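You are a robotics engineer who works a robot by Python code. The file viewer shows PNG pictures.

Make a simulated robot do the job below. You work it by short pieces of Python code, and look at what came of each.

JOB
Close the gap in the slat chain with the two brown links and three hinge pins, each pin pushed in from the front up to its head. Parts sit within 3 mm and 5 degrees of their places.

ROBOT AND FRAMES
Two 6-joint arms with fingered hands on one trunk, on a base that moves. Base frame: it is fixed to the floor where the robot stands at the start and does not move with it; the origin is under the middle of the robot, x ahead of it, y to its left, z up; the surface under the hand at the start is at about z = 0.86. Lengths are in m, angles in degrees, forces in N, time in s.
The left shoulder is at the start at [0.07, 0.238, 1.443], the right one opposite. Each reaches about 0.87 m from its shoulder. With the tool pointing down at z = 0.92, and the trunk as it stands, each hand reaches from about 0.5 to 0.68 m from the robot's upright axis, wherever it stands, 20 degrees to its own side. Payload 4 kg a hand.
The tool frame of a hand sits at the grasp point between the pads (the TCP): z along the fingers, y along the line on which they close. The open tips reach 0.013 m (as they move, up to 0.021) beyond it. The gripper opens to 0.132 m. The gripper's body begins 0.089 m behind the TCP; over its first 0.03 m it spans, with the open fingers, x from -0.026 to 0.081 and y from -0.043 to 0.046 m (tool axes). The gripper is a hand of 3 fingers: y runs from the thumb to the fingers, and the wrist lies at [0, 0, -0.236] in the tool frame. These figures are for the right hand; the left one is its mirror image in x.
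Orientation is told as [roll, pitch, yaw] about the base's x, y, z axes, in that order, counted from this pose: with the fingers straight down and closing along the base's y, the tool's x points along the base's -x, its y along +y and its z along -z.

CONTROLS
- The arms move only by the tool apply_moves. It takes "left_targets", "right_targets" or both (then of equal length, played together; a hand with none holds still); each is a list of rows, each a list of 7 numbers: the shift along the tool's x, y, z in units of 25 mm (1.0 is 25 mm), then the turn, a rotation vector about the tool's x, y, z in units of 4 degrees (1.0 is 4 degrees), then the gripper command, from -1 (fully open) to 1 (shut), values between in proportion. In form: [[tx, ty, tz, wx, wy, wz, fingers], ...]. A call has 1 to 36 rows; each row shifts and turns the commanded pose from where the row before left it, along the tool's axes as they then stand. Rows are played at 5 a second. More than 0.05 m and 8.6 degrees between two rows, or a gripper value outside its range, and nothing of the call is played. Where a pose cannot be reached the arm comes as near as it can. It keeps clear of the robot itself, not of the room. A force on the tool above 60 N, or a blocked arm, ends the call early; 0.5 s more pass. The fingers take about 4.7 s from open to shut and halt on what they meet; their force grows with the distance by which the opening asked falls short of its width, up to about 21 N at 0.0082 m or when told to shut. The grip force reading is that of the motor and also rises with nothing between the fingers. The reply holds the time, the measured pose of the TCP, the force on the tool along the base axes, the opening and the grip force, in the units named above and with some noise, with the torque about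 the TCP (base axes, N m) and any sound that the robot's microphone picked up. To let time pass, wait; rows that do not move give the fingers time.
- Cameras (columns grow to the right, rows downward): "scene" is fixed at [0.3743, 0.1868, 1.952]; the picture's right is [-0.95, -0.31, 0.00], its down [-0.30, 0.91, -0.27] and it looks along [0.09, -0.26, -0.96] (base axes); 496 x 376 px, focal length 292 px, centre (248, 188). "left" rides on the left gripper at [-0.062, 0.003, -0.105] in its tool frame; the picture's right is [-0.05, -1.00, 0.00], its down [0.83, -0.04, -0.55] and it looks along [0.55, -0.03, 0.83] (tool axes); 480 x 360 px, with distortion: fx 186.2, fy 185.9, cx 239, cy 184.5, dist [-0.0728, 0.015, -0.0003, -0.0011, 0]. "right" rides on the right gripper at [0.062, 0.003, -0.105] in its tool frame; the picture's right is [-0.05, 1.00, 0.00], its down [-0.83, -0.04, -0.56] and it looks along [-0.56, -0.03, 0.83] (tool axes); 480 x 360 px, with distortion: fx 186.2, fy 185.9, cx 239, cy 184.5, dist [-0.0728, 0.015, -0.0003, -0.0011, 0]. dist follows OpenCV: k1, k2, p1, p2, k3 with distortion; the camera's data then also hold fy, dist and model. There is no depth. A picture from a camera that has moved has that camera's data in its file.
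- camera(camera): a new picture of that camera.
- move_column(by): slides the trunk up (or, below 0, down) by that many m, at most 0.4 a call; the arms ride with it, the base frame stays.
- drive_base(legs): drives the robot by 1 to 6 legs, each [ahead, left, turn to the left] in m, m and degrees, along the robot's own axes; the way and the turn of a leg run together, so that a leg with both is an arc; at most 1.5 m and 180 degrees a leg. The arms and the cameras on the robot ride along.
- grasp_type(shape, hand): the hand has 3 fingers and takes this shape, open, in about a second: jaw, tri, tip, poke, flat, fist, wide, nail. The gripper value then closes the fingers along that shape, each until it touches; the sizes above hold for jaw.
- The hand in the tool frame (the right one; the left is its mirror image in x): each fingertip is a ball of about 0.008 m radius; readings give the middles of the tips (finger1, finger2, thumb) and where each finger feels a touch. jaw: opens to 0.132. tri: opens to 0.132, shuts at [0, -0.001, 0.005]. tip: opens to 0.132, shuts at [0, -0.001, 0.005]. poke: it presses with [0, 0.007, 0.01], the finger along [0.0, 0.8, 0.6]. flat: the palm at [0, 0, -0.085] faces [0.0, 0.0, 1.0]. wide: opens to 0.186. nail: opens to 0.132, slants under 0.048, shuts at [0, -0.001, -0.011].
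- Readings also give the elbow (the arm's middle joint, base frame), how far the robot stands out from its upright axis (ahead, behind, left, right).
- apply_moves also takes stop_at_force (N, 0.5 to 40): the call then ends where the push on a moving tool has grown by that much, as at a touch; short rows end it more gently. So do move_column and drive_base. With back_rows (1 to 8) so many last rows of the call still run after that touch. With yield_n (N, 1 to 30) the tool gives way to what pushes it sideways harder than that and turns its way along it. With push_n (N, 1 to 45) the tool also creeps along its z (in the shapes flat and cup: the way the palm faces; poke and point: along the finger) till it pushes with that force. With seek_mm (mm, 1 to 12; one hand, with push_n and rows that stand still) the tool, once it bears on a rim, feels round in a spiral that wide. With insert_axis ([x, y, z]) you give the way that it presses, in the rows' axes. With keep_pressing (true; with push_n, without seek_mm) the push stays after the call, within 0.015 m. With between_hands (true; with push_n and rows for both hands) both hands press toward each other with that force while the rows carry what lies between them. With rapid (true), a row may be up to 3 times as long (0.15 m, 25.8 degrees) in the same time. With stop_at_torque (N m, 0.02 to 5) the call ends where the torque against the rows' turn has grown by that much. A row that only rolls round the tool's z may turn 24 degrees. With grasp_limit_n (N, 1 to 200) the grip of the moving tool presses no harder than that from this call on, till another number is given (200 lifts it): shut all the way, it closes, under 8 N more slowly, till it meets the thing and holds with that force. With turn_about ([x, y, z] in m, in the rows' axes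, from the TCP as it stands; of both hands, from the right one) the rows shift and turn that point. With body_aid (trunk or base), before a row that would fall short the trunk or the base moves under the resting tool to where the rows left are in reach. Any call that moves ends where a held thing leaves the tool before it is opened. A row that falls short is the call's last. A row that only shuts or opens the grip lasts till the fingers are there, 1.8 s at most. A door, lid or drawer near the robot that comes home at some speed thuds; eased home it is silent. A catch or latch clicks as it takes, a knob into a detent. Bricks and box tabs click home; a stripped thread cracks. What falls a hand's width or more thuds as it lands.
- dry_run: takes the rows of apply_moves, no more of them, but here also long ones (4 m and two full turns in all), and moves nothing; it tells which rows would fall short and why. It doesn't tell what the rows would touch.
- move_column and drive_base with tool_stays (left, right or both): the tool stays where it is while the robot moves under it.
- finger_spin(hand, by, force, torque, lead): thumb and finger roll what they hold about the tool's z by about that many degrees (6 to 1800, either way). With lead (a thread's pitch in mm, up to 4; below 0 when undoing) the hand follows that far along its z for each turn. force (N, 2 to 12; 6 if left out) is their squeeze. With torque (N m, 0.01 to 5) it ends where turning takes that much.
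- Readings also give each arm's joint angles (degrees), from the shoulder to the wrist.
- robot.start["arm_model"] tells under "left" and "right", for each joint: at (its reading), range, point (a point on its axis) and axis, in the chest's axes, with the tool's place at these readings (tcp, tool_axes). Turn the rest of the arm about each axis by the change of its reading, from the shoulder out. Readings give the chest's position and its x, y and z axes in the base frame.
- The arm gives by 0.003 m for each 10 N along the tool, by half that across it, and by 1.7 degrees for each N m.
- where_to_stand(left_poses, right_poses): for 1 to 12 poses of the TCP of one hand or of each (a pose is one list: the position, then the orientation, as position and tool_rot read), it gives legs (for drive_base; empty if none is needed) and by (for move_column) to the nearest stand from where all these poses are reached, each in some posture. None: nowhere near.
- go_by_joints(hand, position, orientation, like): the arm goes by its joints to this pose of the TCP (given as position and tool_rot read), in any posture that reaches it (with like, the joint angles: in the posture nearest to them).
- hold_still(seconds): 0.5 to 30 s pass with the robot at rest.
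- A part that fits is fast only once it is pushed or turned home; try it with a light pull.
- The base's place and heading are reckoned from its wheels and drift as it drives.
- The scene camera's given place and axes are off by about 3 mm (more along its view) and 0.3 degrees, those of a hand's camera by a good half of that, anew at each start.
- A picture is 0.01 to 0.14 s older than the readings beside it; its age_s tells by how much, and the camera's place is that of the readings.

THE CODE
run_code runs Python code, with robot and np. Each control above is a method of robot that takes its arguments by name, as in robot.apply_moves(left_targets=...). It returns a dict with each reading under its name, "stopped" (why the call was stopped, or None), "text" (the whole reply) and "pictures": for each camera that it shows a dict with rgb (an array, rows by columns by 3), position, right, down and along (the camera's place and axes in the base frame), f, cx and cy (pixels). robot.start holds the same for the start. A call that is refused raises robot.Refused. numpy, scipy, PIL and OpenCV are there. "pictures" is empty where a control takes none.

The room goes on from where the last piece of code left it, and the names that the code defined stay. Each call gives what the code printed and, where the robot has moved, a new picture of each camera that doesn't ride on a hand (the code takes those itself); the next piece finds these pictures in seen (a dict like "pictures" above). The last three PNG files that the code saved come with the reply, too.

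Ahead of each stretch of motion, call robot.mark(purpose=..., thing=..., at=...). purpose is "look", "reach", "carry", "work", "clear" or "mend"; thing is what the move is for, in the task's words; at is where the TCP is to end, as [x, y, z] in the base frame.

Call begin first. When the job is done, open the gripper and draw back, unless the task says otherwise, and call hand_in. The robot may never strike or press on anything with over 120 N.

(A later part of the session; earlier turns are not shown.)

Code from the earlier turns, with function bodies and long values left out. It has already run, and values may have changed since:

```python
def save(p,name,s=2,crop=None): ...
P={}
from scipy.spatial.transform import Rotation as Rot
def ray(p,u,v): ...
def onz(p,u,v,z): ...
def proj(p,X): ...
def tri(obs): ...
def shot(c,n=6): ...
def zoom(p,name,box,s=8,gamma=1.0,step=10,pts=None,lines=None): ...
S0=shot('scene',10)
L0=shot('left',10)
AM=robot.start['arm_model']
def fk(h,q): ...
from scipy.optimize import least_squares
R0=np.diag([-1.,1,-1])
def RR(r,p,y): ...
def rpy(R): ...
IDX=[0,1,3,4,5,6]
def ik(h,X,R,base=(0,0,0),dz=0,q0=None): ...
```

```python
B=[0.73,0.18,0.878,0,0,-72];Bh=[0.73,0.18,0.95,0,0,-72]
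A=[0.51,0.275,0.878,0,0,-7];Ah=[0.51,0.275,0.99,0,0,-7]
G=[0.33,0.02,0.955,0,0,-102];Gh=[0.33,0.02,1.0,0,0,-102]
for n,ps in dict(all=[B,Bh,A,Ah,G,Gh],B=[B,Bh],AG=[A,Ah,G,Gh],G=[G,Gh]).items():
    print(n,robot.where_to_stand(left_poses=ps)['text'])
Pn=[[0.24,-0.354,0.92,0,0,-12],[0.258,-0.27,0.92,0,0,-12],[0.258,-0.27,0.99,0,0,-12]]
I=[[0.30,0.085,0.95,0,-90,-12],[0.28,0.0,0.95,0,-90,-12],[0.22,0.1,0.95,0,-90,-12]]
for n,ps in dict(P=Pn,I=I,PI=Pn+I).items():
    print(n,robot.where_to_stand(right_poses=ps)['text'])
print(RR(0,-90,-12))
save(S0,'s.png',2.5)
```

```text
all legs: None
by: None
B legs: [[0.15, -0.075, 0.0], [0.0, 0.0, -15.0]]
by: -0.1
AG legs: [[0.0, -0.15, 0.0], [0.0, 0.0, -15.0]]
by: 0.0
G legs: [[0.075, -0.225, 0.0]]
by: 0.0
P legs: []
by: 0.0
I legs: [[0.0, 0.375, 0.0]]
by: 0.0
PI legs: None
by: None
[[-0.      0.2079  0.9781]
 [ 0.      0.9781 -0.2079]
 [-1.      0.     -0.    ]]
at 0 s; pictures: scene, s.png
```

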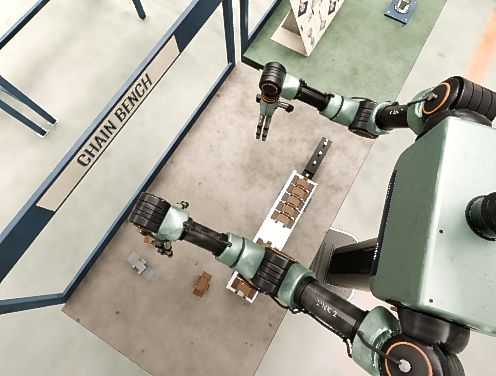

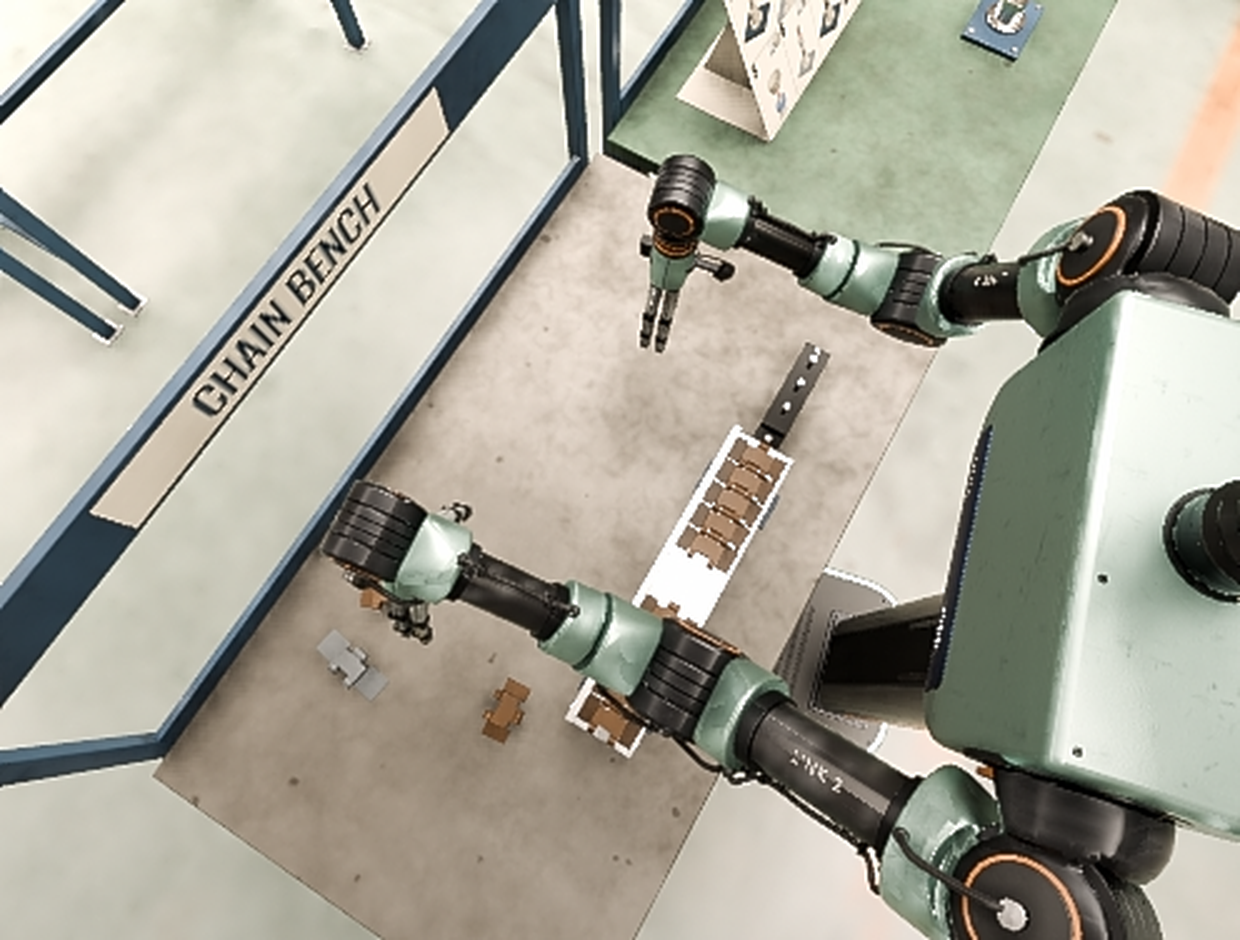

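```python
from scipy.spatial.transform import Slerp
ST=dict(robot.start)
def pose(h): return np.array(ST[h+'_position']),RR(*ST[h+'_tool_rot'])
GR={'left':-1.,'right':-1.}
def gw(w): return float(np.clip(1-2*w/0.132,-1,1))
def mkpath(p0,R0_,wps,step=0.03,rstep=7,blend=0.0,ease=True,nmin=1):
    Ps=[np.array(p0,float)]+[np.array(w[0],float) for w in wps];Rs=[R0_]+[w[1] for w in wps]
    d=[max(np.linalg.norm(Ps[i+1]-Ps[i])/step,np.degrees(Rot.from_matrix(Rs[i].T@Rs[i+1]).magnitude())/rstep,1e-6) for i in range(len(wps))]
    T=np.r_[0,np.cumsum(d)];n=max(nmin,int(np.ceil(T[-1]))+(2 if ease and T[-1]>1.5 else 0))
    w=np.ones(n)
    if ease and n>=4: w[0]=w[-1]=0.35;w[1]=w[-2]=0.75
    ts=np.minimum(np.cumsum(w)/w.sum()*T[-1],T[-1])
    sl=Slerp(T,Rot.from_matrix(np.array(Rs)));Ps=np.array(Ps)
    pos=lambda t:np.array([np.interp(t,T,Ps[:,k]) for k in range(3)])
    out=[]
    for t in ts:
        b=min(blend,t,T[-1]-t)
        out.append((np.mean([pos(t+e) for e in np.linspace(-b,b,9)],0),sl(t).as_matrix()))
    return out
def torows(p,R,path,g):
    rows=[]
    for i,(q,Q) in enumerate(path):
        rows.append([*map(float,R.T@(q-p)/0.025),*map(float,np.degrees(Rot.from_matrix(R.T@Q).as_rotvec())/4),float(g[i] if hasattr(g,'__len__') else g)]);p,R=q,Q
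    return rows
def upd(r,h=None):
    ST.update({k:v for k,v in r.items() if k!='pictures'})
    for hh in ([h] if h else ['left','right']):
        print('t',r.get('time_s'),hh,'pos',r[hh+'_position'],'rot',r[hh+'_tool_rot'],'F',r[hh+'_ft_force'],'M',r[hh+'_moment'],'w',r[hh+'_gripper_width'],'gf',r[hh+'_gripper_force'],'q',r[hh+'_joint angles'])
    ex={k:v for k,v in r.items() if k not in robot.start}
    if r['stopped'] or ex: print('  stopped:',r['stopped'],ex)
    return r
def go(h,wps,g=None,step=0.03,rstep=7,blend=1.5,hold=0,dry=False,nmin=1,**kw):
    p,R=pose(h)
    if g is None: g=GR[h]
    rows=torows(p,R,mkpath(p,R,wps,step,rstep,blend,nmin=nmin),g)+[[0,0,0,0,0,0,float(g)]]*hold
    if dry: print(len(rows),robot.dry_run(**{h+'_targets':rows})['text']);return
    GR[h]=g
    return upd(robot.apply_moves(**{h+'_targets':rows},**kw),h)
def rel(h,d,rv=(0,0,0),g=None,n=1,hold=0,**kw):
    p,R=pose(h)
    if g is None: g=GR[h]
    GR[h]=g
    path=[(p+np.array(d)*(i+1)/n,Rot.from_rotvec(np.radians(rv)*(i+1)/n).as_matrix()@R) for i in range(n)]
    rows=torows(p,R,path,g)+[[0,0,0,0,0,0,float(g)]]*hold
    return upd(robot.apply_moves(**{h+'_targets':rows},**kw),h)
def Rz(a): return Rot.from_euler('z',a,degrees=True).as_matrix()
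def drystand(h,b,dz,poses):
    cb=ST['robot x, y, heading'];p,R=pose(h)
    M=Rz(cb[2]-b[2])
    path=[(M@(np.array(X)-[b[0],b[1],dz])+[cb[0],cb[1],0],M@Q) for X,Q in poses]
    return robot.dry_run(**{h+'_targets':torows(p,R,path,GR[h])})['text']
print('green',tri([(S0,243.2,55),(P['right'],184/2.5,600/2.5)]),[onz(S0,*uv,0.89) for uv in [(271,39),(308,56),(243,55),(380,120)]])
for b in [(0,-0.11,-24),(0,-0.08,-24),(0,-0.05,-28),(0.02,-0.12,-18),(0.02,-0.15,-15)]:
    print(b,drystand('left',b,0.02,[([0.45,0.1,1.03],RR(0,0,-50)),([0.335,0.06,1.02],RR(0,0,-102)),([0.325,0.015,1.0],RR(0,0,-102)),([0.325,0.015,0.95],RR(0,0,-102))]))
    print('   B',drystand('left',b,-0.08,[([0.66,0.15,0.96],RR(0,0,-50)),([0.73,0.18,0.93],RR(0,0,-72)),([0.73,0.18,0.878],RR(0,0,-72))]),ik('left',[0.73,0.18,0.878],RR(0,0,-72),b,-0.08))
    print('   right hand at',Rz(b[2])@[0.468,-0.348,0]+[b[0],b[1],0])
go('left',[([0.512,0.275,0.975],RR(0,0,-7))],gw(0.07),dry=True)
```

```text
green (array([ 0.6883, -0.7008,  0.8503]), [array([ 0.3, -0.2]), array([0.9, 0. ])]) [array([ 0.5874, -0.7864,  0.89  ]), array([ 0.4082, -0.7506,  0.89  ]), array([ 0.6785, -0.6671,  0.89  ]), array([ 0.0503, -0.5418,  0.89  ])]
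(0, -0.11, -24) left hand would fall short: row 1, 2, 3, 4 (row 1: joint 5 at its end (1 is at the shoulder); short by 0.361 m and 25.0 degrees; another posture of the arm reaches the last pose; with body_aid the robot looks for a place from which the rows are in reach)
left fingertips at the last pose, as now bent (base frame): [[0.323, 0.25, 0.926], [0.318, 0.274, 0.926], [0.175, 0.231, 0.927]]
   B left hand would fall short: row 1 (row 1: joint 5 at its end (1 is at the shoulder); short by 0.359 m and 24.0 degrees; another posture of the arm reaches the last pose; with body_aid the robot looks for a place from which the rows are in reach)
left fingertips at the last pose, as now bent (base frame): [[0.614, 0.603, 0.955], [0.598, 0.621, 0.955], [0.495, 0.512, 0.956]] (array([ 45.,  32.,   0.,  31.,  22., -81.,  15.]), 0.0, array([0.424, 0.15 , 1.19 ]))
   right hand at [ 0.286  -0.6183  0.    ]
(0, -0.08, -24) left hand would fall short: row 1, 2, 3, 4 (row 1: joint 5 at its end (1 is at the shoulder); short by 0.335 m and 25.0 degrees; another posture of the arm reaches the last pose; with body_aid the robot looks for a place from which the rows are in reach)
left fingertips at the last pose, as now bent (base frame): [[0.336, 0.223, 0.926], [0.331, 0.246, 0.926], [0.187, 0.204, 0.927]]
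   B left hand would fall short: row 1 (row 1: joint 5 at its end (1 is at the shoulder); short by 0.326 m and 24.0 degrees; another posture of the arm reaches the last pose; with body_aid the robot looks for a place from which the rows are in reach)
left fingertips at the last pose, as now bent (base frame): [[0.626, 0.576, 0.955], [0.61, 0.593, 0.955], [0.508, 0.485, 0.956]] (array([ 44.,  30.,   0.,  35.,  21., -83.,  18.]), 0.0, array([0.42 , 0.169, 1.181]))
   right hand at [ 0.286  -0.5883  0.    ]
(0, -0.05, -28) left hand would fall short: row 1, 2, 3, 4 (row 1: joint 5 at its end (1 is at the shoulder); short by 0.341 m and 21.0 degrees; the last pose is in reach with the trunk moved by 0.05 m; with body_aid the robot looks for a place from which the rows are in reach)
left fingertips at the last pose, as now bent (base frame): [[0.333, 0.219, 0.926], [0.327, 0.242, 0.926], [0.187, 0.189, 0.927]]
   B left hand would fall short: row 1 (row 1: joint 5 at its end (1 is at the shoulder); short by 0.346 m and 20.0 degrees; another posture of the arm reaches the last pose; with body_aid the robot looks for a place from which the rows are in reach)
left fingertips at the last pose, as now bent (base frame): [[0.599, 0.591, 0.955], [0.581, 0.608, 0.955], [0.487, 0.492, 0.956]] (array([ 36.,  33.,   0.,  45.,  26., -86.,  23.]), 0.0, array([0.417, 0.196, 1.162]))
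   right hand at [ 0.2498 -0.577   0.    ]
(0.02, -0.12, -18) left hand would fall short: row 1, 2, 3, 4 (row 1: joint 5 at its end (1 is at the shoulder); short by 0.329 m and 30.0 degrees; another posture of the arm reaches the last pose; with body_aid the robot looks for a place from which the rows are in reach)
left fingertips at the last pose, as now bent (base frame): [[0.326, 0.219, 0.926], [0.323, 0.243, 0.926], [0.176, 0.215, 0.927]]
   B left hand would fall short: row 1 (row 1: joint 5 at its end (1 is at the shoulder); short by 0.296 m and 28.0 degrees; another posture of the arm reaches the last pose; with body_aid the robot looks for a place from which the rows are in reach)
left fingertips at the last pose, as now bent (base frame): [[0.652, 0.539, 0.955], [0.637, 0.558, 0.955], [0.524, 0.461, 0.956]] (array([ 47.,  26.,   0.,  31.,  17., -82.,  14.]), 0.0, array([0.423, 0.148, 1.188]))
   right hand at [ 0.3576 -0.5956  0.    ]
(0.02, -0.15, -15) left hand would fall short: row 1, 2, 3, 4 (row 1: joint 5 at its end (1 is at the shoulder); short by 0.327 m and 33.0 degrees; another posture of the arm reaches the last pose; with body_aid the robot looks for a place from which the rows are in reach)
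left fingertips at the last pose, as now bent (base frame): [[0.329, 0.23, 0.926], [0.328, 0.254, 0.926], [0.179, 0.234, 0.927]]
   B left hand would fall short: row 1, 3 (row 1: joint 5 at its end (1 is at the shoulder); short by 0.284 m and 30.0 degrees; the last pose is in reach with the trunk moved by -0.05 m; with body_aid the robot looks for a place from which the rows are in reach)
left fingertips at the last pose, as now bent (base frame): [[0.671, 0.533, 0.955], [0.658, 0.553, 0.955], [0.54, 0.462, 0.956]] (array([ 59.,  24.,   0.,  11.,  13., -72.,   8.]), 2.3, array([0.44 , 0.122, 1.237]))
   right hand at [ 0.382  -0.6073  0.    ]
9 every row is in reach
left fingertips at the last pose, as now bent (base frame): [[0.533, 0.349, 0.972], [0.509, 0.351, 0.972], [0.503, 0.202, 0.973]]
at 0 s; pictures: scene
```

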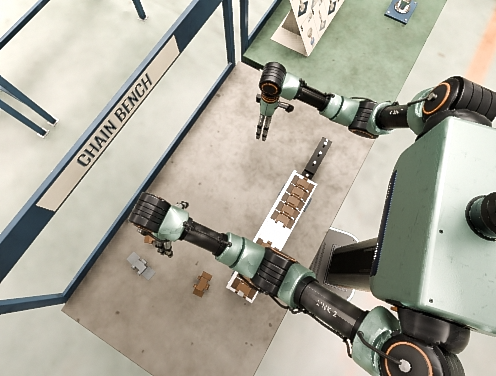

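```python
robot.mark(purpose='reach',thing='first brown link',at=[0.512,0.275,0.878])
r=go('left',[([0.513,0.275,0.945],RR(0,0,-7))],gw(0.075),step=0.028)
L1=shot('left');save(L1,'l.png',2.5);print(r['text'])
S1=shot('scene',10);zoom(S1,'a.png',(120,190,310,310),7,1.2)
```

```text
t 3.2 left pos [0.5119, 0.2774, 0.9493] rot [0.1, 0.0, -6.8] F [0.1, 0.5, -0.3] M [0.01, 0.03, 0.02] w 0.0751 gf 0.1 q [17.8, 6.0, 0.0, 84.3, 5.8, -102.1, 82.6]
  stopped: None {"left joints allow a turn about the tool's z of": [250.0, -90.0]}
time_s: 3.2
left_position: [0.5119, 0.2774, 0.9493]
left_tool_rot: [0.1, 0.0, -6.8]
left_ft_force: [0.1, 0.5, -0.3]
left_moment: [0.01, 0.03, 0.02]
left_gripper_width: 0.0751
left_gripper_force: 0.1
left_shape: jaw
left_fingertips: [[-0.0128, 0.0446, 0.0056], [0.012, 0.0449, 0.0052], [0.0001, -0.0461, 0.0051]]
left_joint angles: [17.8, 6.0, 0.0, 84.3, 5.8, -102.1, 82.6]
left_elbow: [0.1944, 0.2713, 1.1489]
right_position: [0.47, -0.3485, 0.9865]
right_tool_rot: [0.1, 0.0, 0.0]
right_ft_force: [0.8, -0.2, 0.6]
right_moment: [-0.01, 0.02, 0.0]
right_gripper_width: 0.1317
right_gripper_force: 0.1
right_shape: jaw
right_fingertips: [[0.0114, 0.074, 0.0048], [-0.0117, 0.0743, 0.0051], [0.0003, -0.0755, 0.004]]
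right_joint angles: [11.4, 20.7, 0.0, 96.7, 21.4, -107.6, -87.5]
right_elbow: [0.161, -0.3495, 1.1527]
left joints allow a turn about the tool's z of: [250.0, -90.0]
trunk travel left (down, up): [-0.889, 0.051]
robot x, y, heading: [0.0026, -0.0012, -0.0]
stands out: [0.601, 0.235, 0.351, 0.434]
chest position: [0.0043, -0.0007, 1.4428]
chest axes: [[1.0, 0.0, -0.0024], [0.0, 1.0, 0.0003], [0.0024, -0.0003, 1.0]]
at 3 s; pictures: scene, l.png, a.png
```

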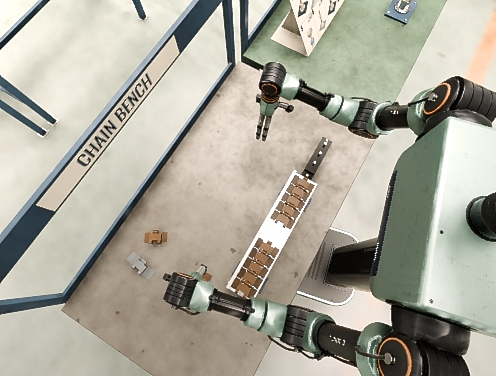

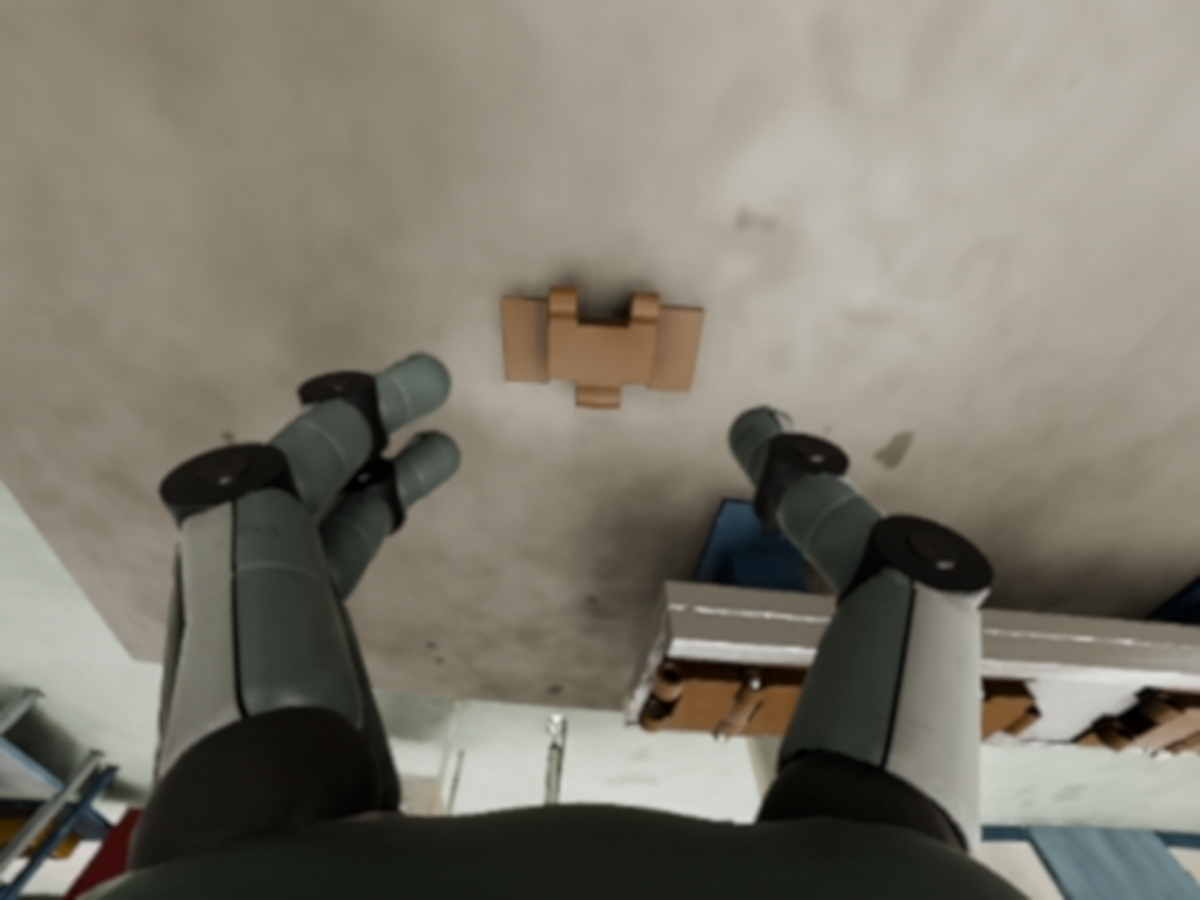

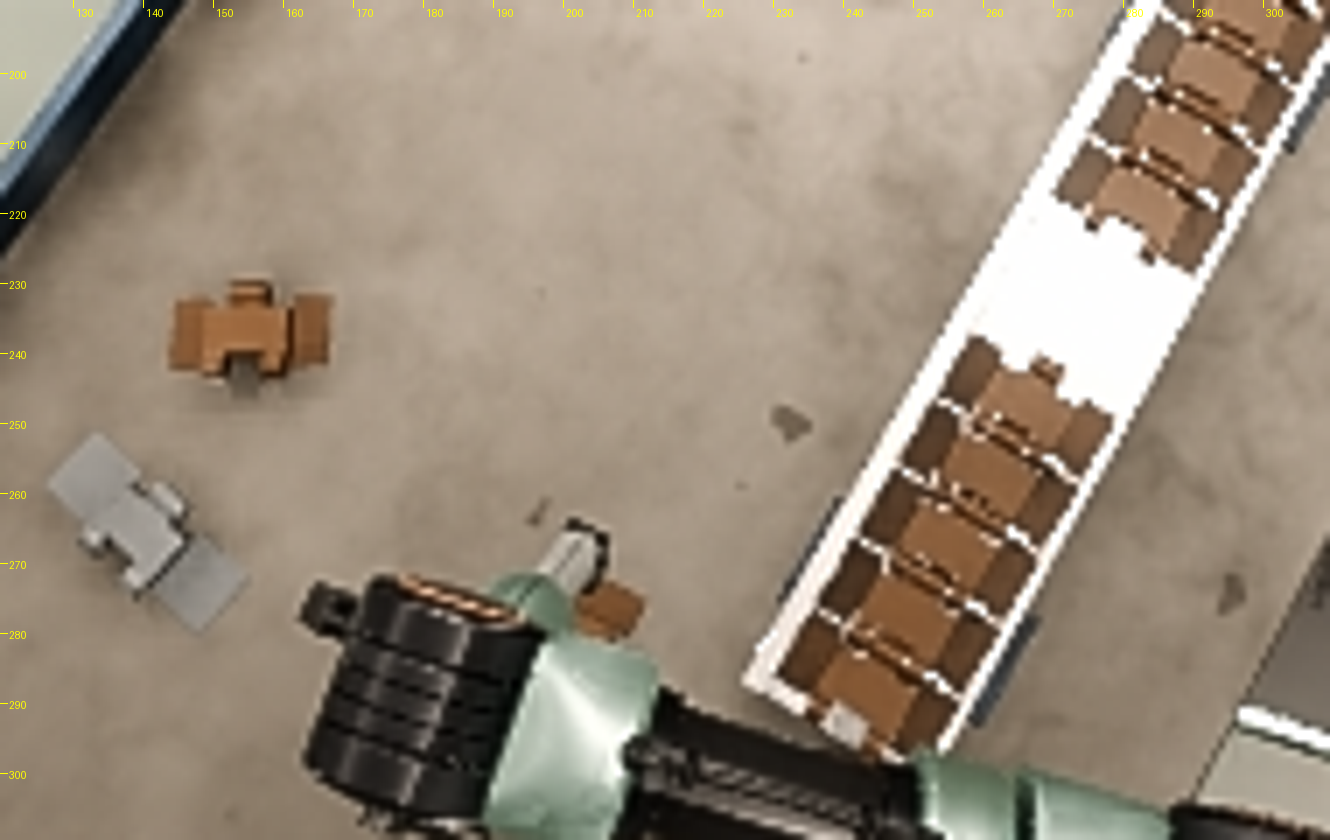

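```python
from scipy.ndimage import gaussian_filter,map_coordinates
def sharp(p,sig=1.0,n=15):
    a=np.asarray(p['rgb'],float)+1;e=a.copy()
    for i in range(n): e*=gaussian_filter(a/gaussian_filter(e,(sig,sig,0)),(sig,sig,0))
    q=dict(p);q['rgb']=e-1;return q
L1=shot('left',16)
print(L1['position'],L1['along'],L1['right'])
p,R=pose('left');print(R.T@(L1['position']-p))
zoom(sharp(L1),'a.png',(190,105,295,175),12,0.9,5)
zoom(sharp(L0),'b.png',(135,130,200,175),16,0.9,5)
zoom(sharp(L1),'c.png',(240,220,480,310),6,0.7,10)
```

```text
[0.5743 0.2731 1.0533] [-0.5563  0.0378 -0.8301] [-0.0662 -0.9978 -0.0011]
[-0.0625  0.0033 -0.104 ]
at 3 s; pictures: a.png, b.png, c.png
```

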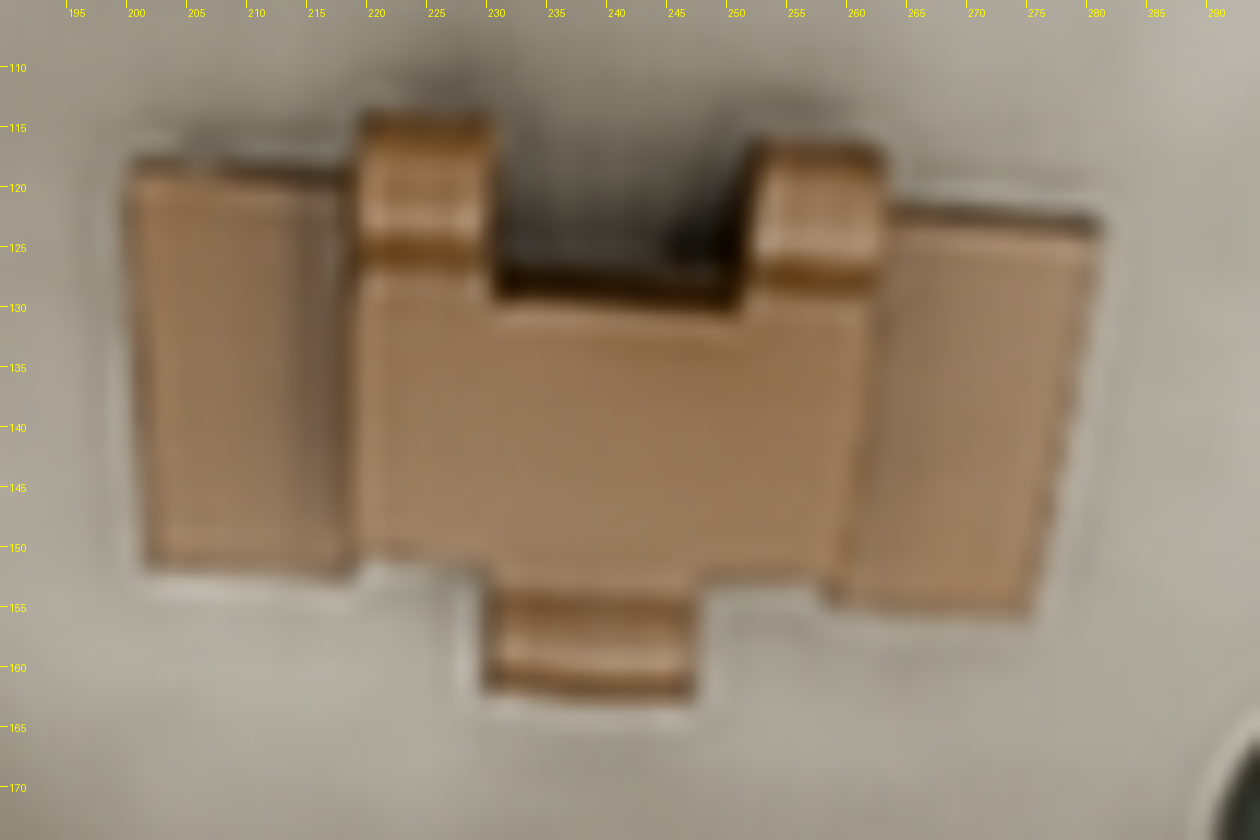

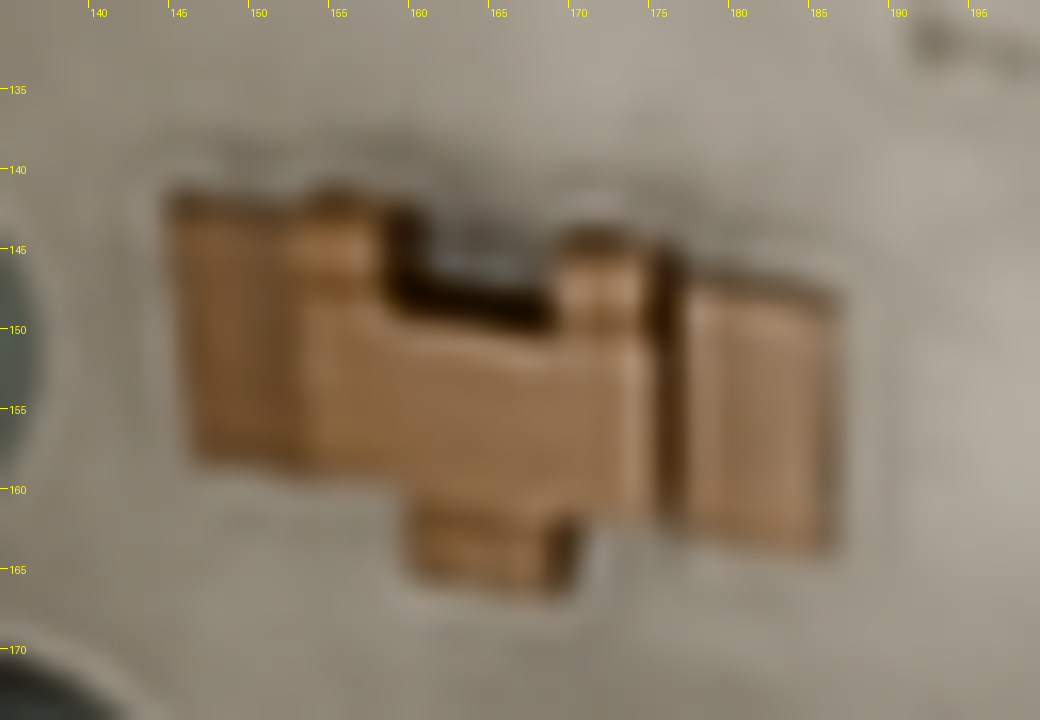

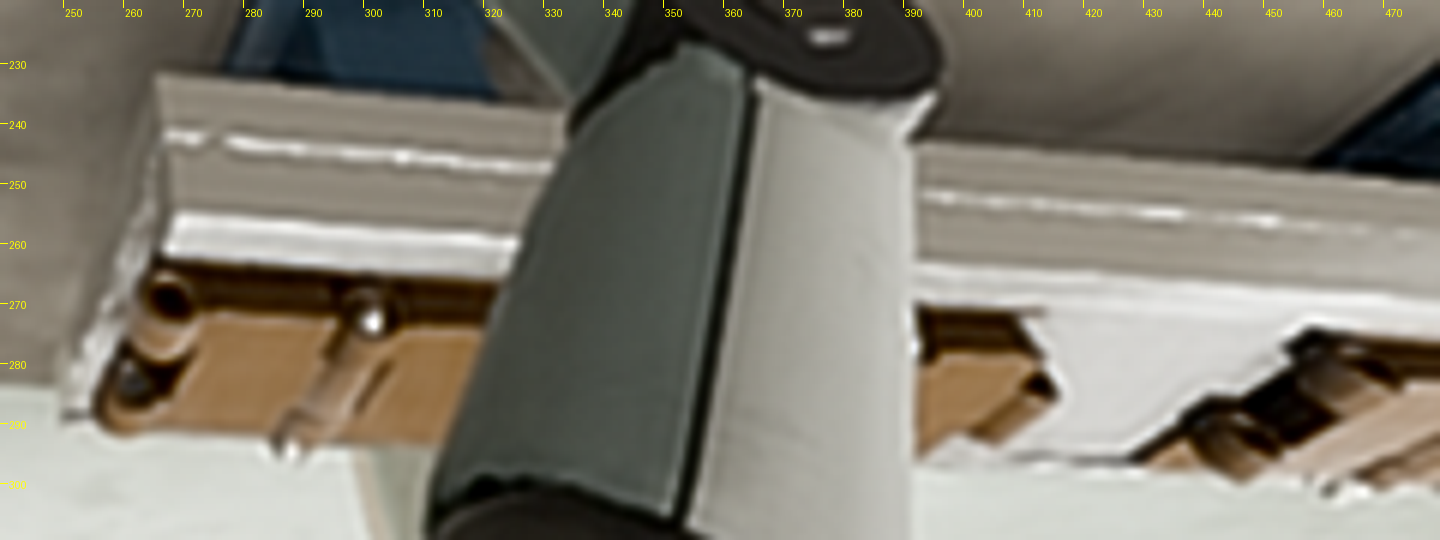

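```python
F={'slat a':((145.2,142.4),(200.3,119)),'slat b':((146.5,158.5),(201.7,152)),'slat c':((186.7,164.4),(275.5,155.7)),'slat d':((186.6,148.3),(281.2,124)),
'notch L':((158.6,149),(230.5,129.5)),'notch R':((169.5,150.4),(251.3,130.8)),'body c':((175.3,162.2),(258.8,153)),'neck R':((169,161.5),(247.8,152.6)),'neck L':((159.7,160.2),(229.8,151.7)),
'spot':((237,182),(357.5,179.5))}
for k,(a,b) in F.items(): print(k,tri([(L0,*a),(L1,*b)]))
for z in [0.864,0.868]:
    Q=np.array([onz(L1,*F[k][1],z) for k in ['slat a','slat b','slat c','slat d']]);print(Q,Q.mean(0),np.linalg.norm(Q-np.roll(Q,1,0),axis=1))
    d=Q[0]+Q[1]-Q[2]-Q[3];print(np.degrees(np.arctan2(-d[0],d[1])))
for z in [0.874,0.878,0.882]:
    Q=np.array([onz(L1,*uv,z) for uv in [(219.3,127),(219.2,151),(258.8,153),(262.3,130),(230.5,129.5),(251.3,130.8),(229.8,151.7),(247.8,152.6)]]);print(z,(Q@Rz(-7)).T)
for b in [(0,-0.11,-24),(0,-0.08,-24),(0,-0.05,-28),(0.02,-0.12,-18)]:
    print(b,drystand('left',b,0.02,[([0.45,0.1,0.99],RR(0,0,-50)),([0.335,0.06,1.0],RR(0,0,-102)),([0.325,0.015,1.0],RR(0,0,-102)),([0.325,0.015,0.95],RR(0,0,-102))]))
    print('   B',drystand('left',b,-0.06,[([0.66,0.15,0.96],RR(0,0,-50)),([0.73,0.18,0.93],RR(0,0,-72)),([0.73,0.18,0.878],RR(0,0,-72))]),ik('left',[0.73,0.18,0.878],RR(0,0,-72),b,-0.06))
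```

```text
slat a (array([0.5285, 0.3155, 0.8622]), [array([0., 0.]), array([-0.1, -0.1])])
slat b (array([0.4933, 0.3202, 0.863 ]), [array([0.1, 0.2]), array([-0.2, -0.4])])
slat c (array([0.4829, 0.2383, 0.8621]), [array([0. , 0.2]), array([-0. , -0.3])])
slat d (array([0.5192, 0.2343, 0.8637]), [array([0.1, 0.4]), array([-0.2, -0.7])])
notch L (array([0.5202, 0.2855, 0.8748]), [array([0.2, 0.5]), array([-0.4, -0.9])])
notch R (array([0.5172, 0.2653, 0.8731]), [array([0.2, 0.5]), array([-0.3, -1. ])])
body c (array([0.4921, 0.2579, 0.8722]), [array([0. , 0.3]), array([-0.1, -0.5])])
neck R (array([0.4944, 0.2696, 0.8747]), [array([0. , 0.3]), array([-0.1, -0.5])])
neck L (array([0.4963, 0.2881, 0.8741]), [array([0.1, 0.2]), array([-0.1, -0.4])])
spot (array([0.4431, 0.132 , 0.8602]), [array([-0. ,  0.2]), array([ 0. , -0.3])])
[[0.5288 0.3151 0.864 ]
 [0.4932 0.3198 0.864 ]
 [0.4834 0.2386 0.864 ]
 [0.5185 0.2341 0.864 ]] [0.506  0.2769 0.864 ] [0.0816 0.0359 0.0818 0.0354]
-7.053726279678941
[[0.5298 0.3142 0.868 ]
 [0.4949 0.3188 0.868 ]
 [0.4853 0.2393 0.868 ]
 [0.5197 0.2349 0.868 ]] [0.5074 0.2768 0.868 ] [0.0799 0.0352 0.0801 0.0347]
-7.053726279678853
0.874 [[0.4823 0.4572 0.4573 0.4818 0.4805 0.4803 0.457  0.457 ]
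 [0.3573 0.3574 0.3161 0.3154 0.3464 0.326  0.3464 0.3276]
 [0.874  0.874  0.874  0.874  0.874  0.874  0.874  0.874 ]]
0.878 [[0.4836 0.459  0.459  0.483  0.4817 0.4816 0.4588 0.4588]
 [0.3569 0.357  0.3166 0.316  0.3462 0.3264 0.3462 0.3279]
 [0.878  0.878  0.878  0.878  0.878  0.878  0.878  0.878 ]]
0.882 [[0.4848 0.4607 0.4608 0.4842 0.483  0.4828 0.4606 0.4606]
 [0.3565 0.3566 0.3172 0.3165 0.3461 0.3267 0.3461 0.3282]
 [0.882  0.882  0.882  0.882  0.882  0.882  0.882  0.882 ]]
(0, -0.11, -24) every row is in reach
left fingertips at the last pose, as now bent (base frame): [[0.296, 0.243, 0.922], [0.291, 0.266, 0.922], [0.204, 0.236, 0.922]]
   B every row is in reach
left fingertips at the last pose, as now bent (base frame): [[0.595, 0.581, 0.93], [0.579, 0.599, 0.93], [0.519, 0.529, 0.93]] (array([ 50.,  31.,   0.,  20.,  20., -74.,  12.]), 0.0, array([0.437, 0.138, 1.226]))
(0, -0.08, -24) every row is in reach
left fingertips at the last pose, as now bent (base frame): [[0.308, 0.215, 0.922], [0.303, 0.239, 0.922], [0.216, 0.208, 0.922]]
   B every row is in reach
left fingertips at the last pose, as now bent (base frame): [[0.607, 0.553, 0.93], [0.591, 0.571, 0.93], [0.531, 0.502, 0.93]] (array([ 47.,  29.,   0.,  26.,  20., -77.,  16.]), 0.0, array([0.429, 0.159, 1.21 ]))
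(0, -0.05, -28) left hand would fall short: row 3, 4 (row 3: the arm would meet the robot's body; short by 0.012 m and 0.0 degrees; the last pose is in reach with the trunk moved by 0.05 m; with body_aid the robot looks for a place from which the rows are in reach)
left fingertips at the last pose, as now bent (base frame): [[0.306, 0.209, 0.922], [0.3, 0.232, 0.922], [0.215, 0.196, 0.922]]
   B every row is in reach
left fingertips at the last pose, as now bent (base frame): [[0.581, 0.568, 0.93], [0.563, 0.584, 0.93], [0.509, 0.511, 0.93]] (array([ 38.,  32.,   0.,  39.,  25., -82.,  22.]), 0.0, array([0.421, 0.188, 1.184]))
(0.02, -0.12, -18) every row is in reach
left fingertips at the last pose, as now bent (base frame): [[0.298, 0.214, 0.922], [0.295, 0.238, 0.922], [0.206, 0.217, 0.922]]
   B every row is in reach
left fingertips at the last pose, as now bent (base frame): [[0.63, 0.519, 0.931], [0.616, 0.539, 0.93], [0.549, 0.476, 0.93]] (array([ 52.,  25.,   0.,  20.,  16., -75.,  12.]), 0.0, array([0.436, 0.139, 1.225]))
at 3 s; pictures: scene
```

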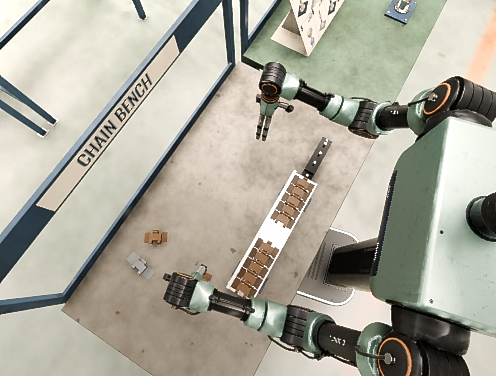

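```python
robot.mark(purpose='reach',thing='first brown link',at=[0.508,0.2767,0.877])
r=go('left',[([0.5082,0.2767,0.884],RR(0,0,-7))],gw(0.056),step=0.015,hold=1)
L2=shot('left',10);save(L2,'l.png',2.5);print(r['left_fingertips'])
zoom(sharp(L2),'a.png',(165,125,315,230),8,0.9,5)
```

```text
t 5.3 left pos [0.5079, 0.2767, 0.8825] rot [0.1, 0.3, -7.3] F [0.2, -0.2, -0.1] M [-0.02, -0.03, -0.01] w 0.0551 gf 0.0 q [16.8, 5.1, 0.0, 73.9, 4.8, -90.8, 81.3]
  stopped: None {"left joints allow a turn about the tool's z of": [250.0, -90.0]}
[[-0.0122, 0.0351, 0.0047], [0.0119, 0.0347, 0.0051], [0.0002, -0.0368, 0.0048]]
at 5 s; pictures: scene, l.png, a.png
```

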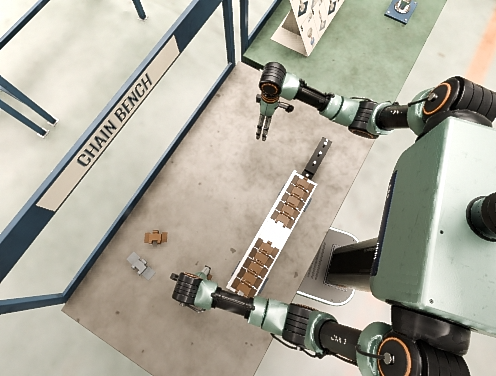

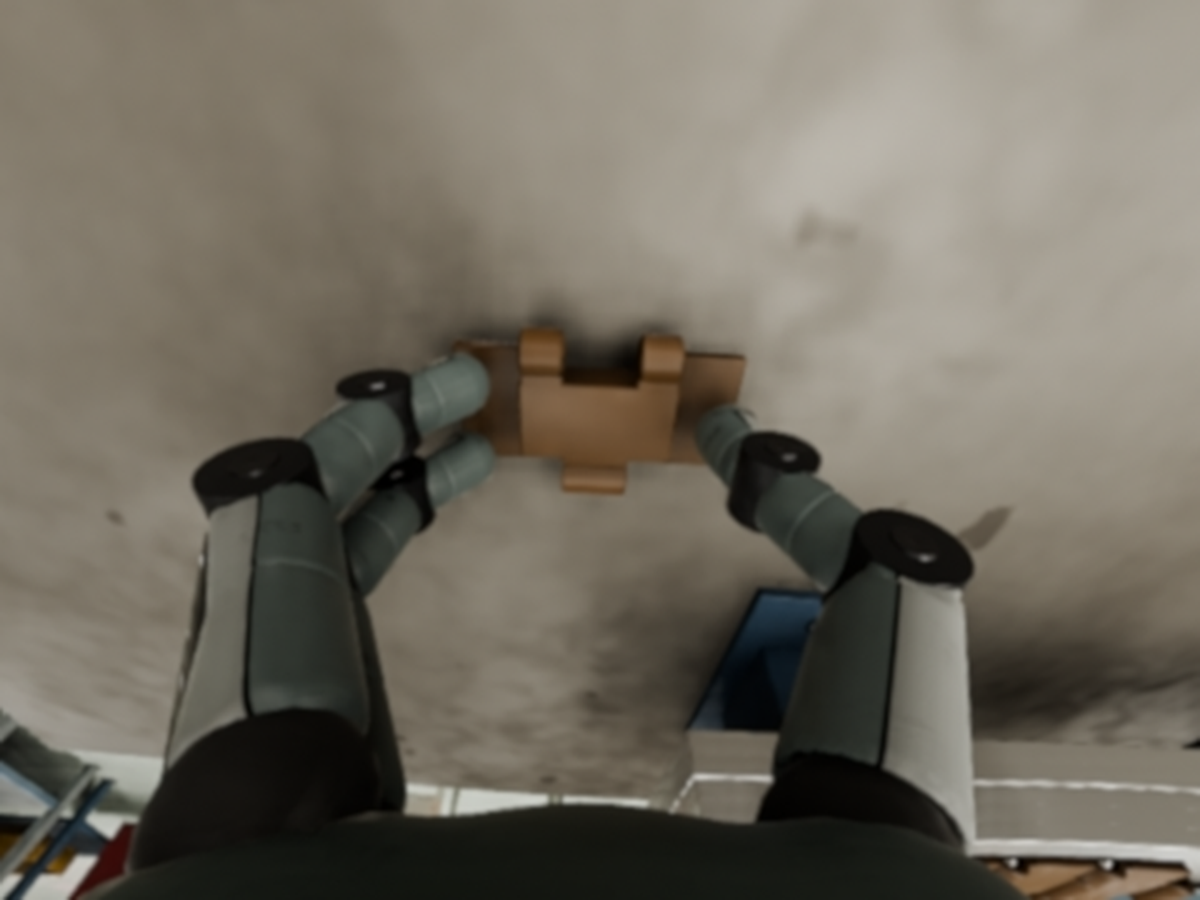

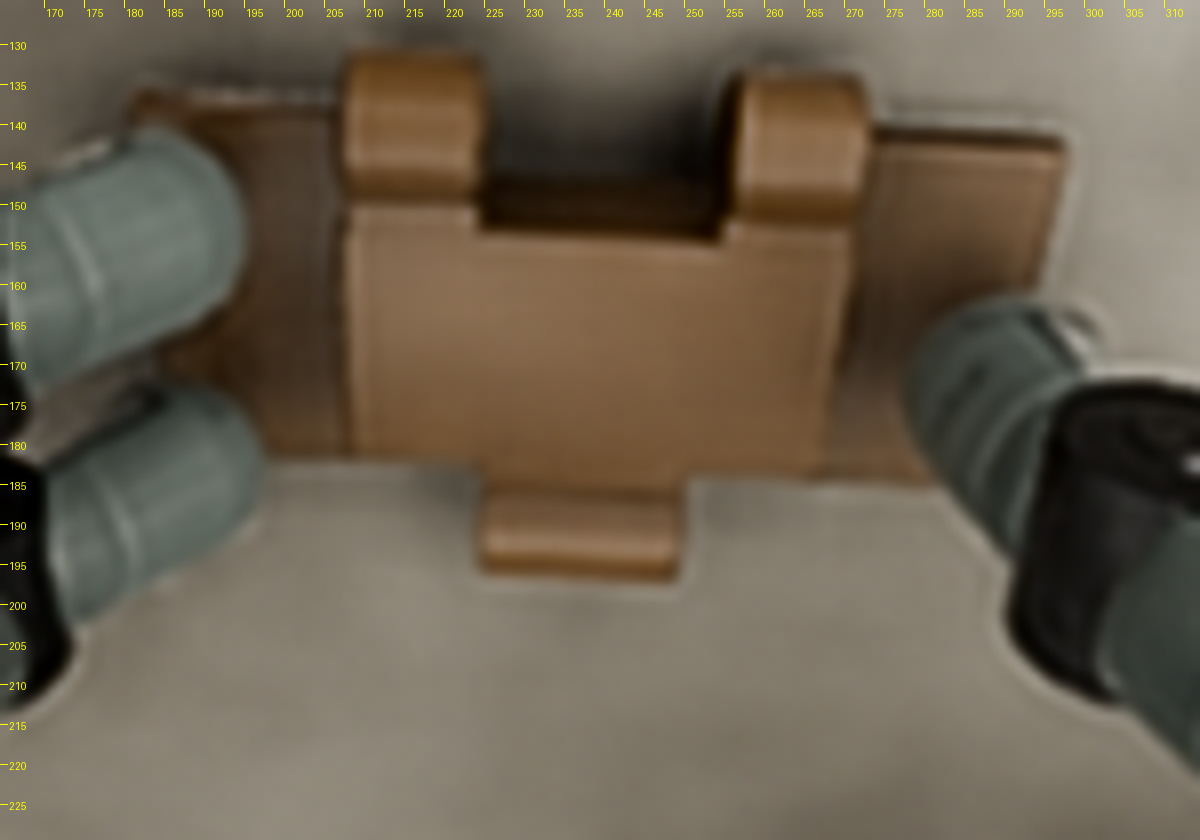

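```python
def tipsw(h):
    p,R=pose(h);return np.array(ST[h+'_fingertips'])@R.T+p
def ballring(pic,c,r=0.008):
    d=c-pic['position'];d/=np.linalg.norm(d);a=np.cross(d,pic['right']);a/=np.linalg.norm(a);b=np.cross(d,a)
    return [c+r*(np.cos(t)*a+np.sin(t)*b) for t in np.linspace(0,2*np.pi,25)]
T=tipsw('left');print(T,proj(L2,T));print((T@Rz(-7)).T)
zoom(sharp(L2),'a.png',(165,125,315,230),8,0.9,5,pts=T,lines=[ballring(L2,c) for c in T])
F2={'slat a':(180.8,138),'slat d':(298,143),'notch L':(224.3,153.3),'notch R':(254.8,154.8),'body c':(267,184.7),'neck R':(250.3,184),'neck L':(224.5,182.8)}
for k,c in F2.items():
    X,e=tri([(L0,*F[k][0]),(L1,*F[k][1]),(L2,*c)]);print(k,X@Rz(-7),e)
```

```text
[[0.5244 0.31   0.8778]
 [0.5005 0.3126 0.8775]
 [0.503  0.2402 0.8776]] [[184.6929 151.9216]
 [188.9879 183.0936]
 [292.1131 173.6617]]
[[0.4828 0.4586 0.47  ]
 [0.3716 0.3713 0.2997]
 [0.8778 0.8775 0.8776]]
slat a [0.4861 0.3777 0.8621] [array([0., 0.]), array([-0.2, -0.1]), array([0.2, 0.1])]
slat d [0.4869 0.2957 0.8639] [array([0.1, 0.4]), array([-0.1, -0.8]), array([-0.1,  0.2])]
notch L [0.4817 0.3466 0.8751] [array([0.2, 0.5]), array([-0.2, -0.9]), array([-0.2, -0. ])]
notch R [0.4811 0.3263 0.8734] [array([0.2, 0.6]), array([-0.3, -0.9]), array([-0.1, -0.4])]
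body c [0.4578 0.3156 0.8739] [array([-0. ,  0.3]), array([ 0.5, -0.5]), array([-0.7, -0.3])]
neck R [0.4581 0.3277 0.8749] [array([0.1, 0.2]), array([ 0. , -0.6]), array([-0.2,  0.2])]
neck L [0.4575 0.3464 0.874 ] [array([0.1, 0.2]), array([-0.1, -0.5]), array([-0.2,  0.2])]
at 5 s; pictures: a.png
```

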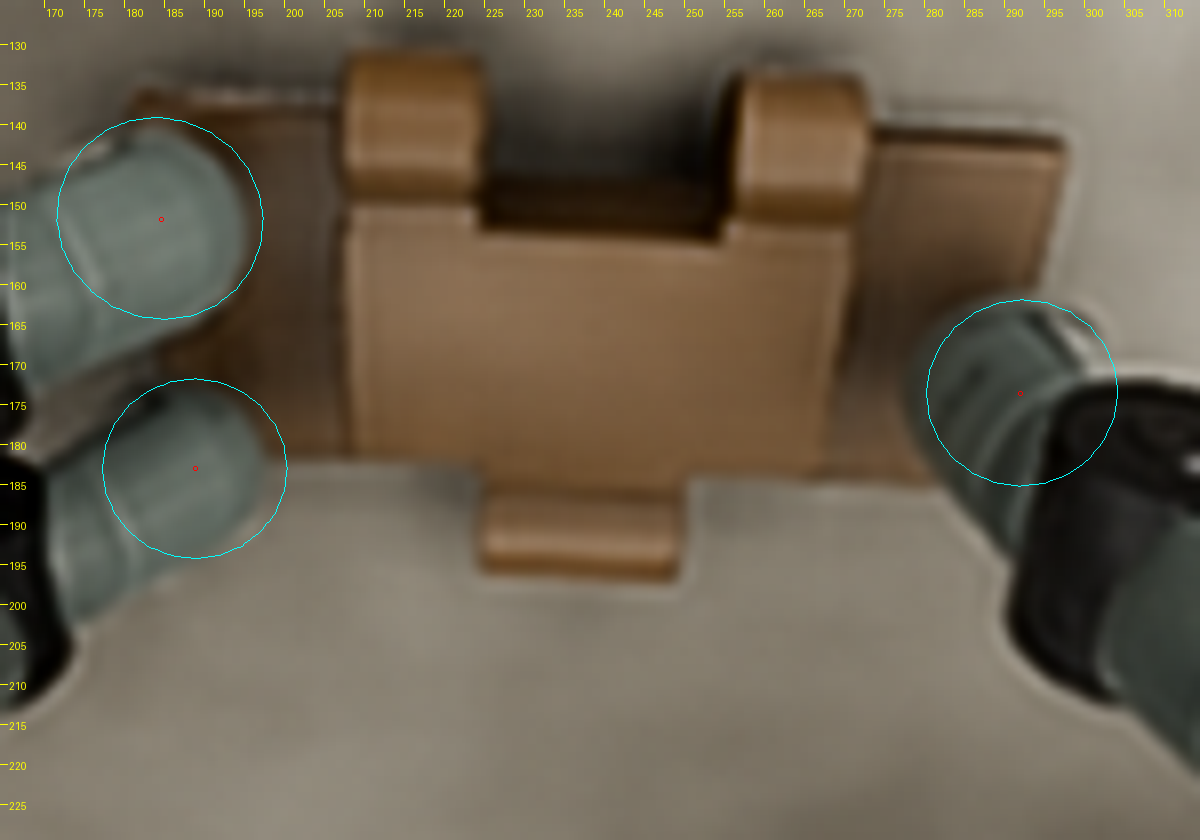

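```python
d=Rz(-7)@[0.0019,-0.0009,0]
r=rel('left',[d[0],d[1],-0.004],n=2)
r=rel('left',[0,0,-0.004],n=6,stop_at_force=2.5);print(r['text'])
```

```text
t 6.0 left pos [0.5107, 0.2746, 0.8784] rot [0.1, 0.3, -7.3] F [-0.3, 0.5, 1.7] M [0.06, -0.02, 0.01] w 0.0551 gf 0.1 q [17.4, 4.7, 0.0, 72.4, 4.4, -89.8, 81.3]
  stopped: None {'left_touch': [[-0.0124, 0.0361, 0.0137], [0.0098, 0.0365, 0.0149], None], "left joints allow a turn about the tool's z of": [250.0, -90.0]}
t 7.1 left pos [0.5106, 0.2748, 0.8784] rot [0.1, 0.3, -7.3] F [-0.2, -1.5, 0.4] M [0.04, -0.01, -0.01] w 0.0558 gf 0.1 q [17.3, 4.8, 0.0, 72.5, 4.4, -89.9, 81.3]
  stopped: stopped in row 3 (left hand): the force on the tool changed by as much as was asked; the commanded pose now lies on the row's line, as far along as the tool got {'left_touch': [[-0.0132, 0.0368, 0.0143], None, None], "left joints allow a turn about the tool's z of": [250.0, -90.0], 'stopped in row 3 (left hand)': "the force on the tool changed by as much as was asked; the commanded pose now lies on the row's line, as far along as the tool got"}
time_s: 7.1
left_position: [0.5106, 0.2748, 0.8784]
left_tool_rot: [0.1, 0.3, -7.3]
left_ft_force: [-0.2, -1.5, 0.4]
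left_moment: [0.04, -0.01, -0.01]
left_gripper_width: 0.0558
left_gripper_force: 0.1
left_shape: jaw
left_fingertips: [[-0.0121, 0.0357, 0.0052], [0.0125, 0.0356, 0.005], [0.0002, -0.0368, 0.0048]]
left_touch: [[-0.0132, 0.0368, 0.0143], -, -]
left_joint angles: [17.3, 4.8, 0.0, 72.5, 4.4, -89.9, 81.3]
left_elbow: [0.1933, 0.2644, 1.1482]
right_position: [0.4702, -0.3485, 0.9865]
right_tool_rot: [0.1, 0.0, 0.0]
right_ft_force: [-0.1, -0.6, -0.7]
right_moment: [-0.03, -0.02, -0.02]
right_gripper_width: 0.1317
right_gripper_force: 0.1
right_shape: jaw
right_fingertips: [[0.0114, 0.074, 0.0048], [-0.0117, 0.0743, 0.0051], [0.0003, -0.0755, 0.004]]
right_joint angles: [11.4, 20.7, 0.0, 96.6, 21.3, -107.6, -87.5]
right_elbow: [0.161, -0.3495, 1.1527]
left joints allow a turn about the tool's z of: [250.0, -90.0]
trunk travel left (down, up): [-0.889, 0.051]
robot x, y, heading: [0.0026, -0.0012, -0.0]
stands out: [0.599, 0.235, 0.345, 0.434]
chest position: [0.0043, -0.0008, 1.4427]
chest axes: [[1.0, 0.0, -0.0024], [0.0, 1.0, 0.0003], [0.0024, -0.0003, 1.0]]
stopped in row 3 (left hand): the force on the tool changed by as much as was asked; the commanded pose now lies on the row's line, as far along as the tool got
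at 7 s; pictures: scene
```

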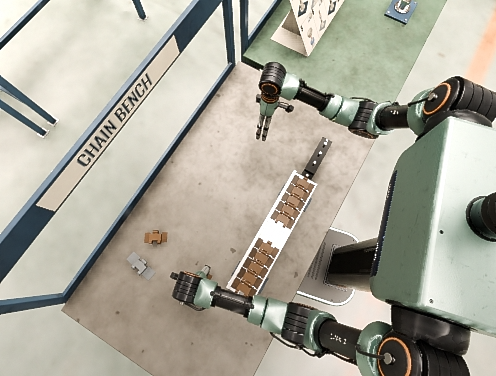

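```python
r=rel('left',[0,0,0],g=gw(0.030),hold=3,grasp_limit_n=7)
print(r['left_fingertips'])
L3=shot('left',10);T=tipsw('left')
zoom(sharp(L3),'a.png',(165,125,315,230),8,0.9,5,pts=T)
```

```text
t 8.4 left pos [0.5121, 0.2753, 0.8799] rot [0.1, 0.3, -7.3] F [0.2, -0.2, 0.0] M [0.01, -0.03, 0.0] w 0.0397 gf 6.7 q [17.5, 4.8, 0.0, 72.3, 4.5, -89.8, 81.2]
  stopped: None {'left_mean force': [-0.02, 0.0, 0.4], 'left_touch': [[-0.0113, 0.0218, 0.005], [0.0112, 0.0228, 0.0074], [-0.0007, -0.0205, 0.0054]], 'right_mean force': [-0.04, 0.25, 0.06], "left joints allow a turn about the tool's z of": [250.0, -90.0]}
[[-0.0125, 0.0279, 0.0051], [0.0124, 0.0282, 0.005], [0.0005, -0.0285, 0.0037]]
at 8 s; pictures: scene, a.png
```

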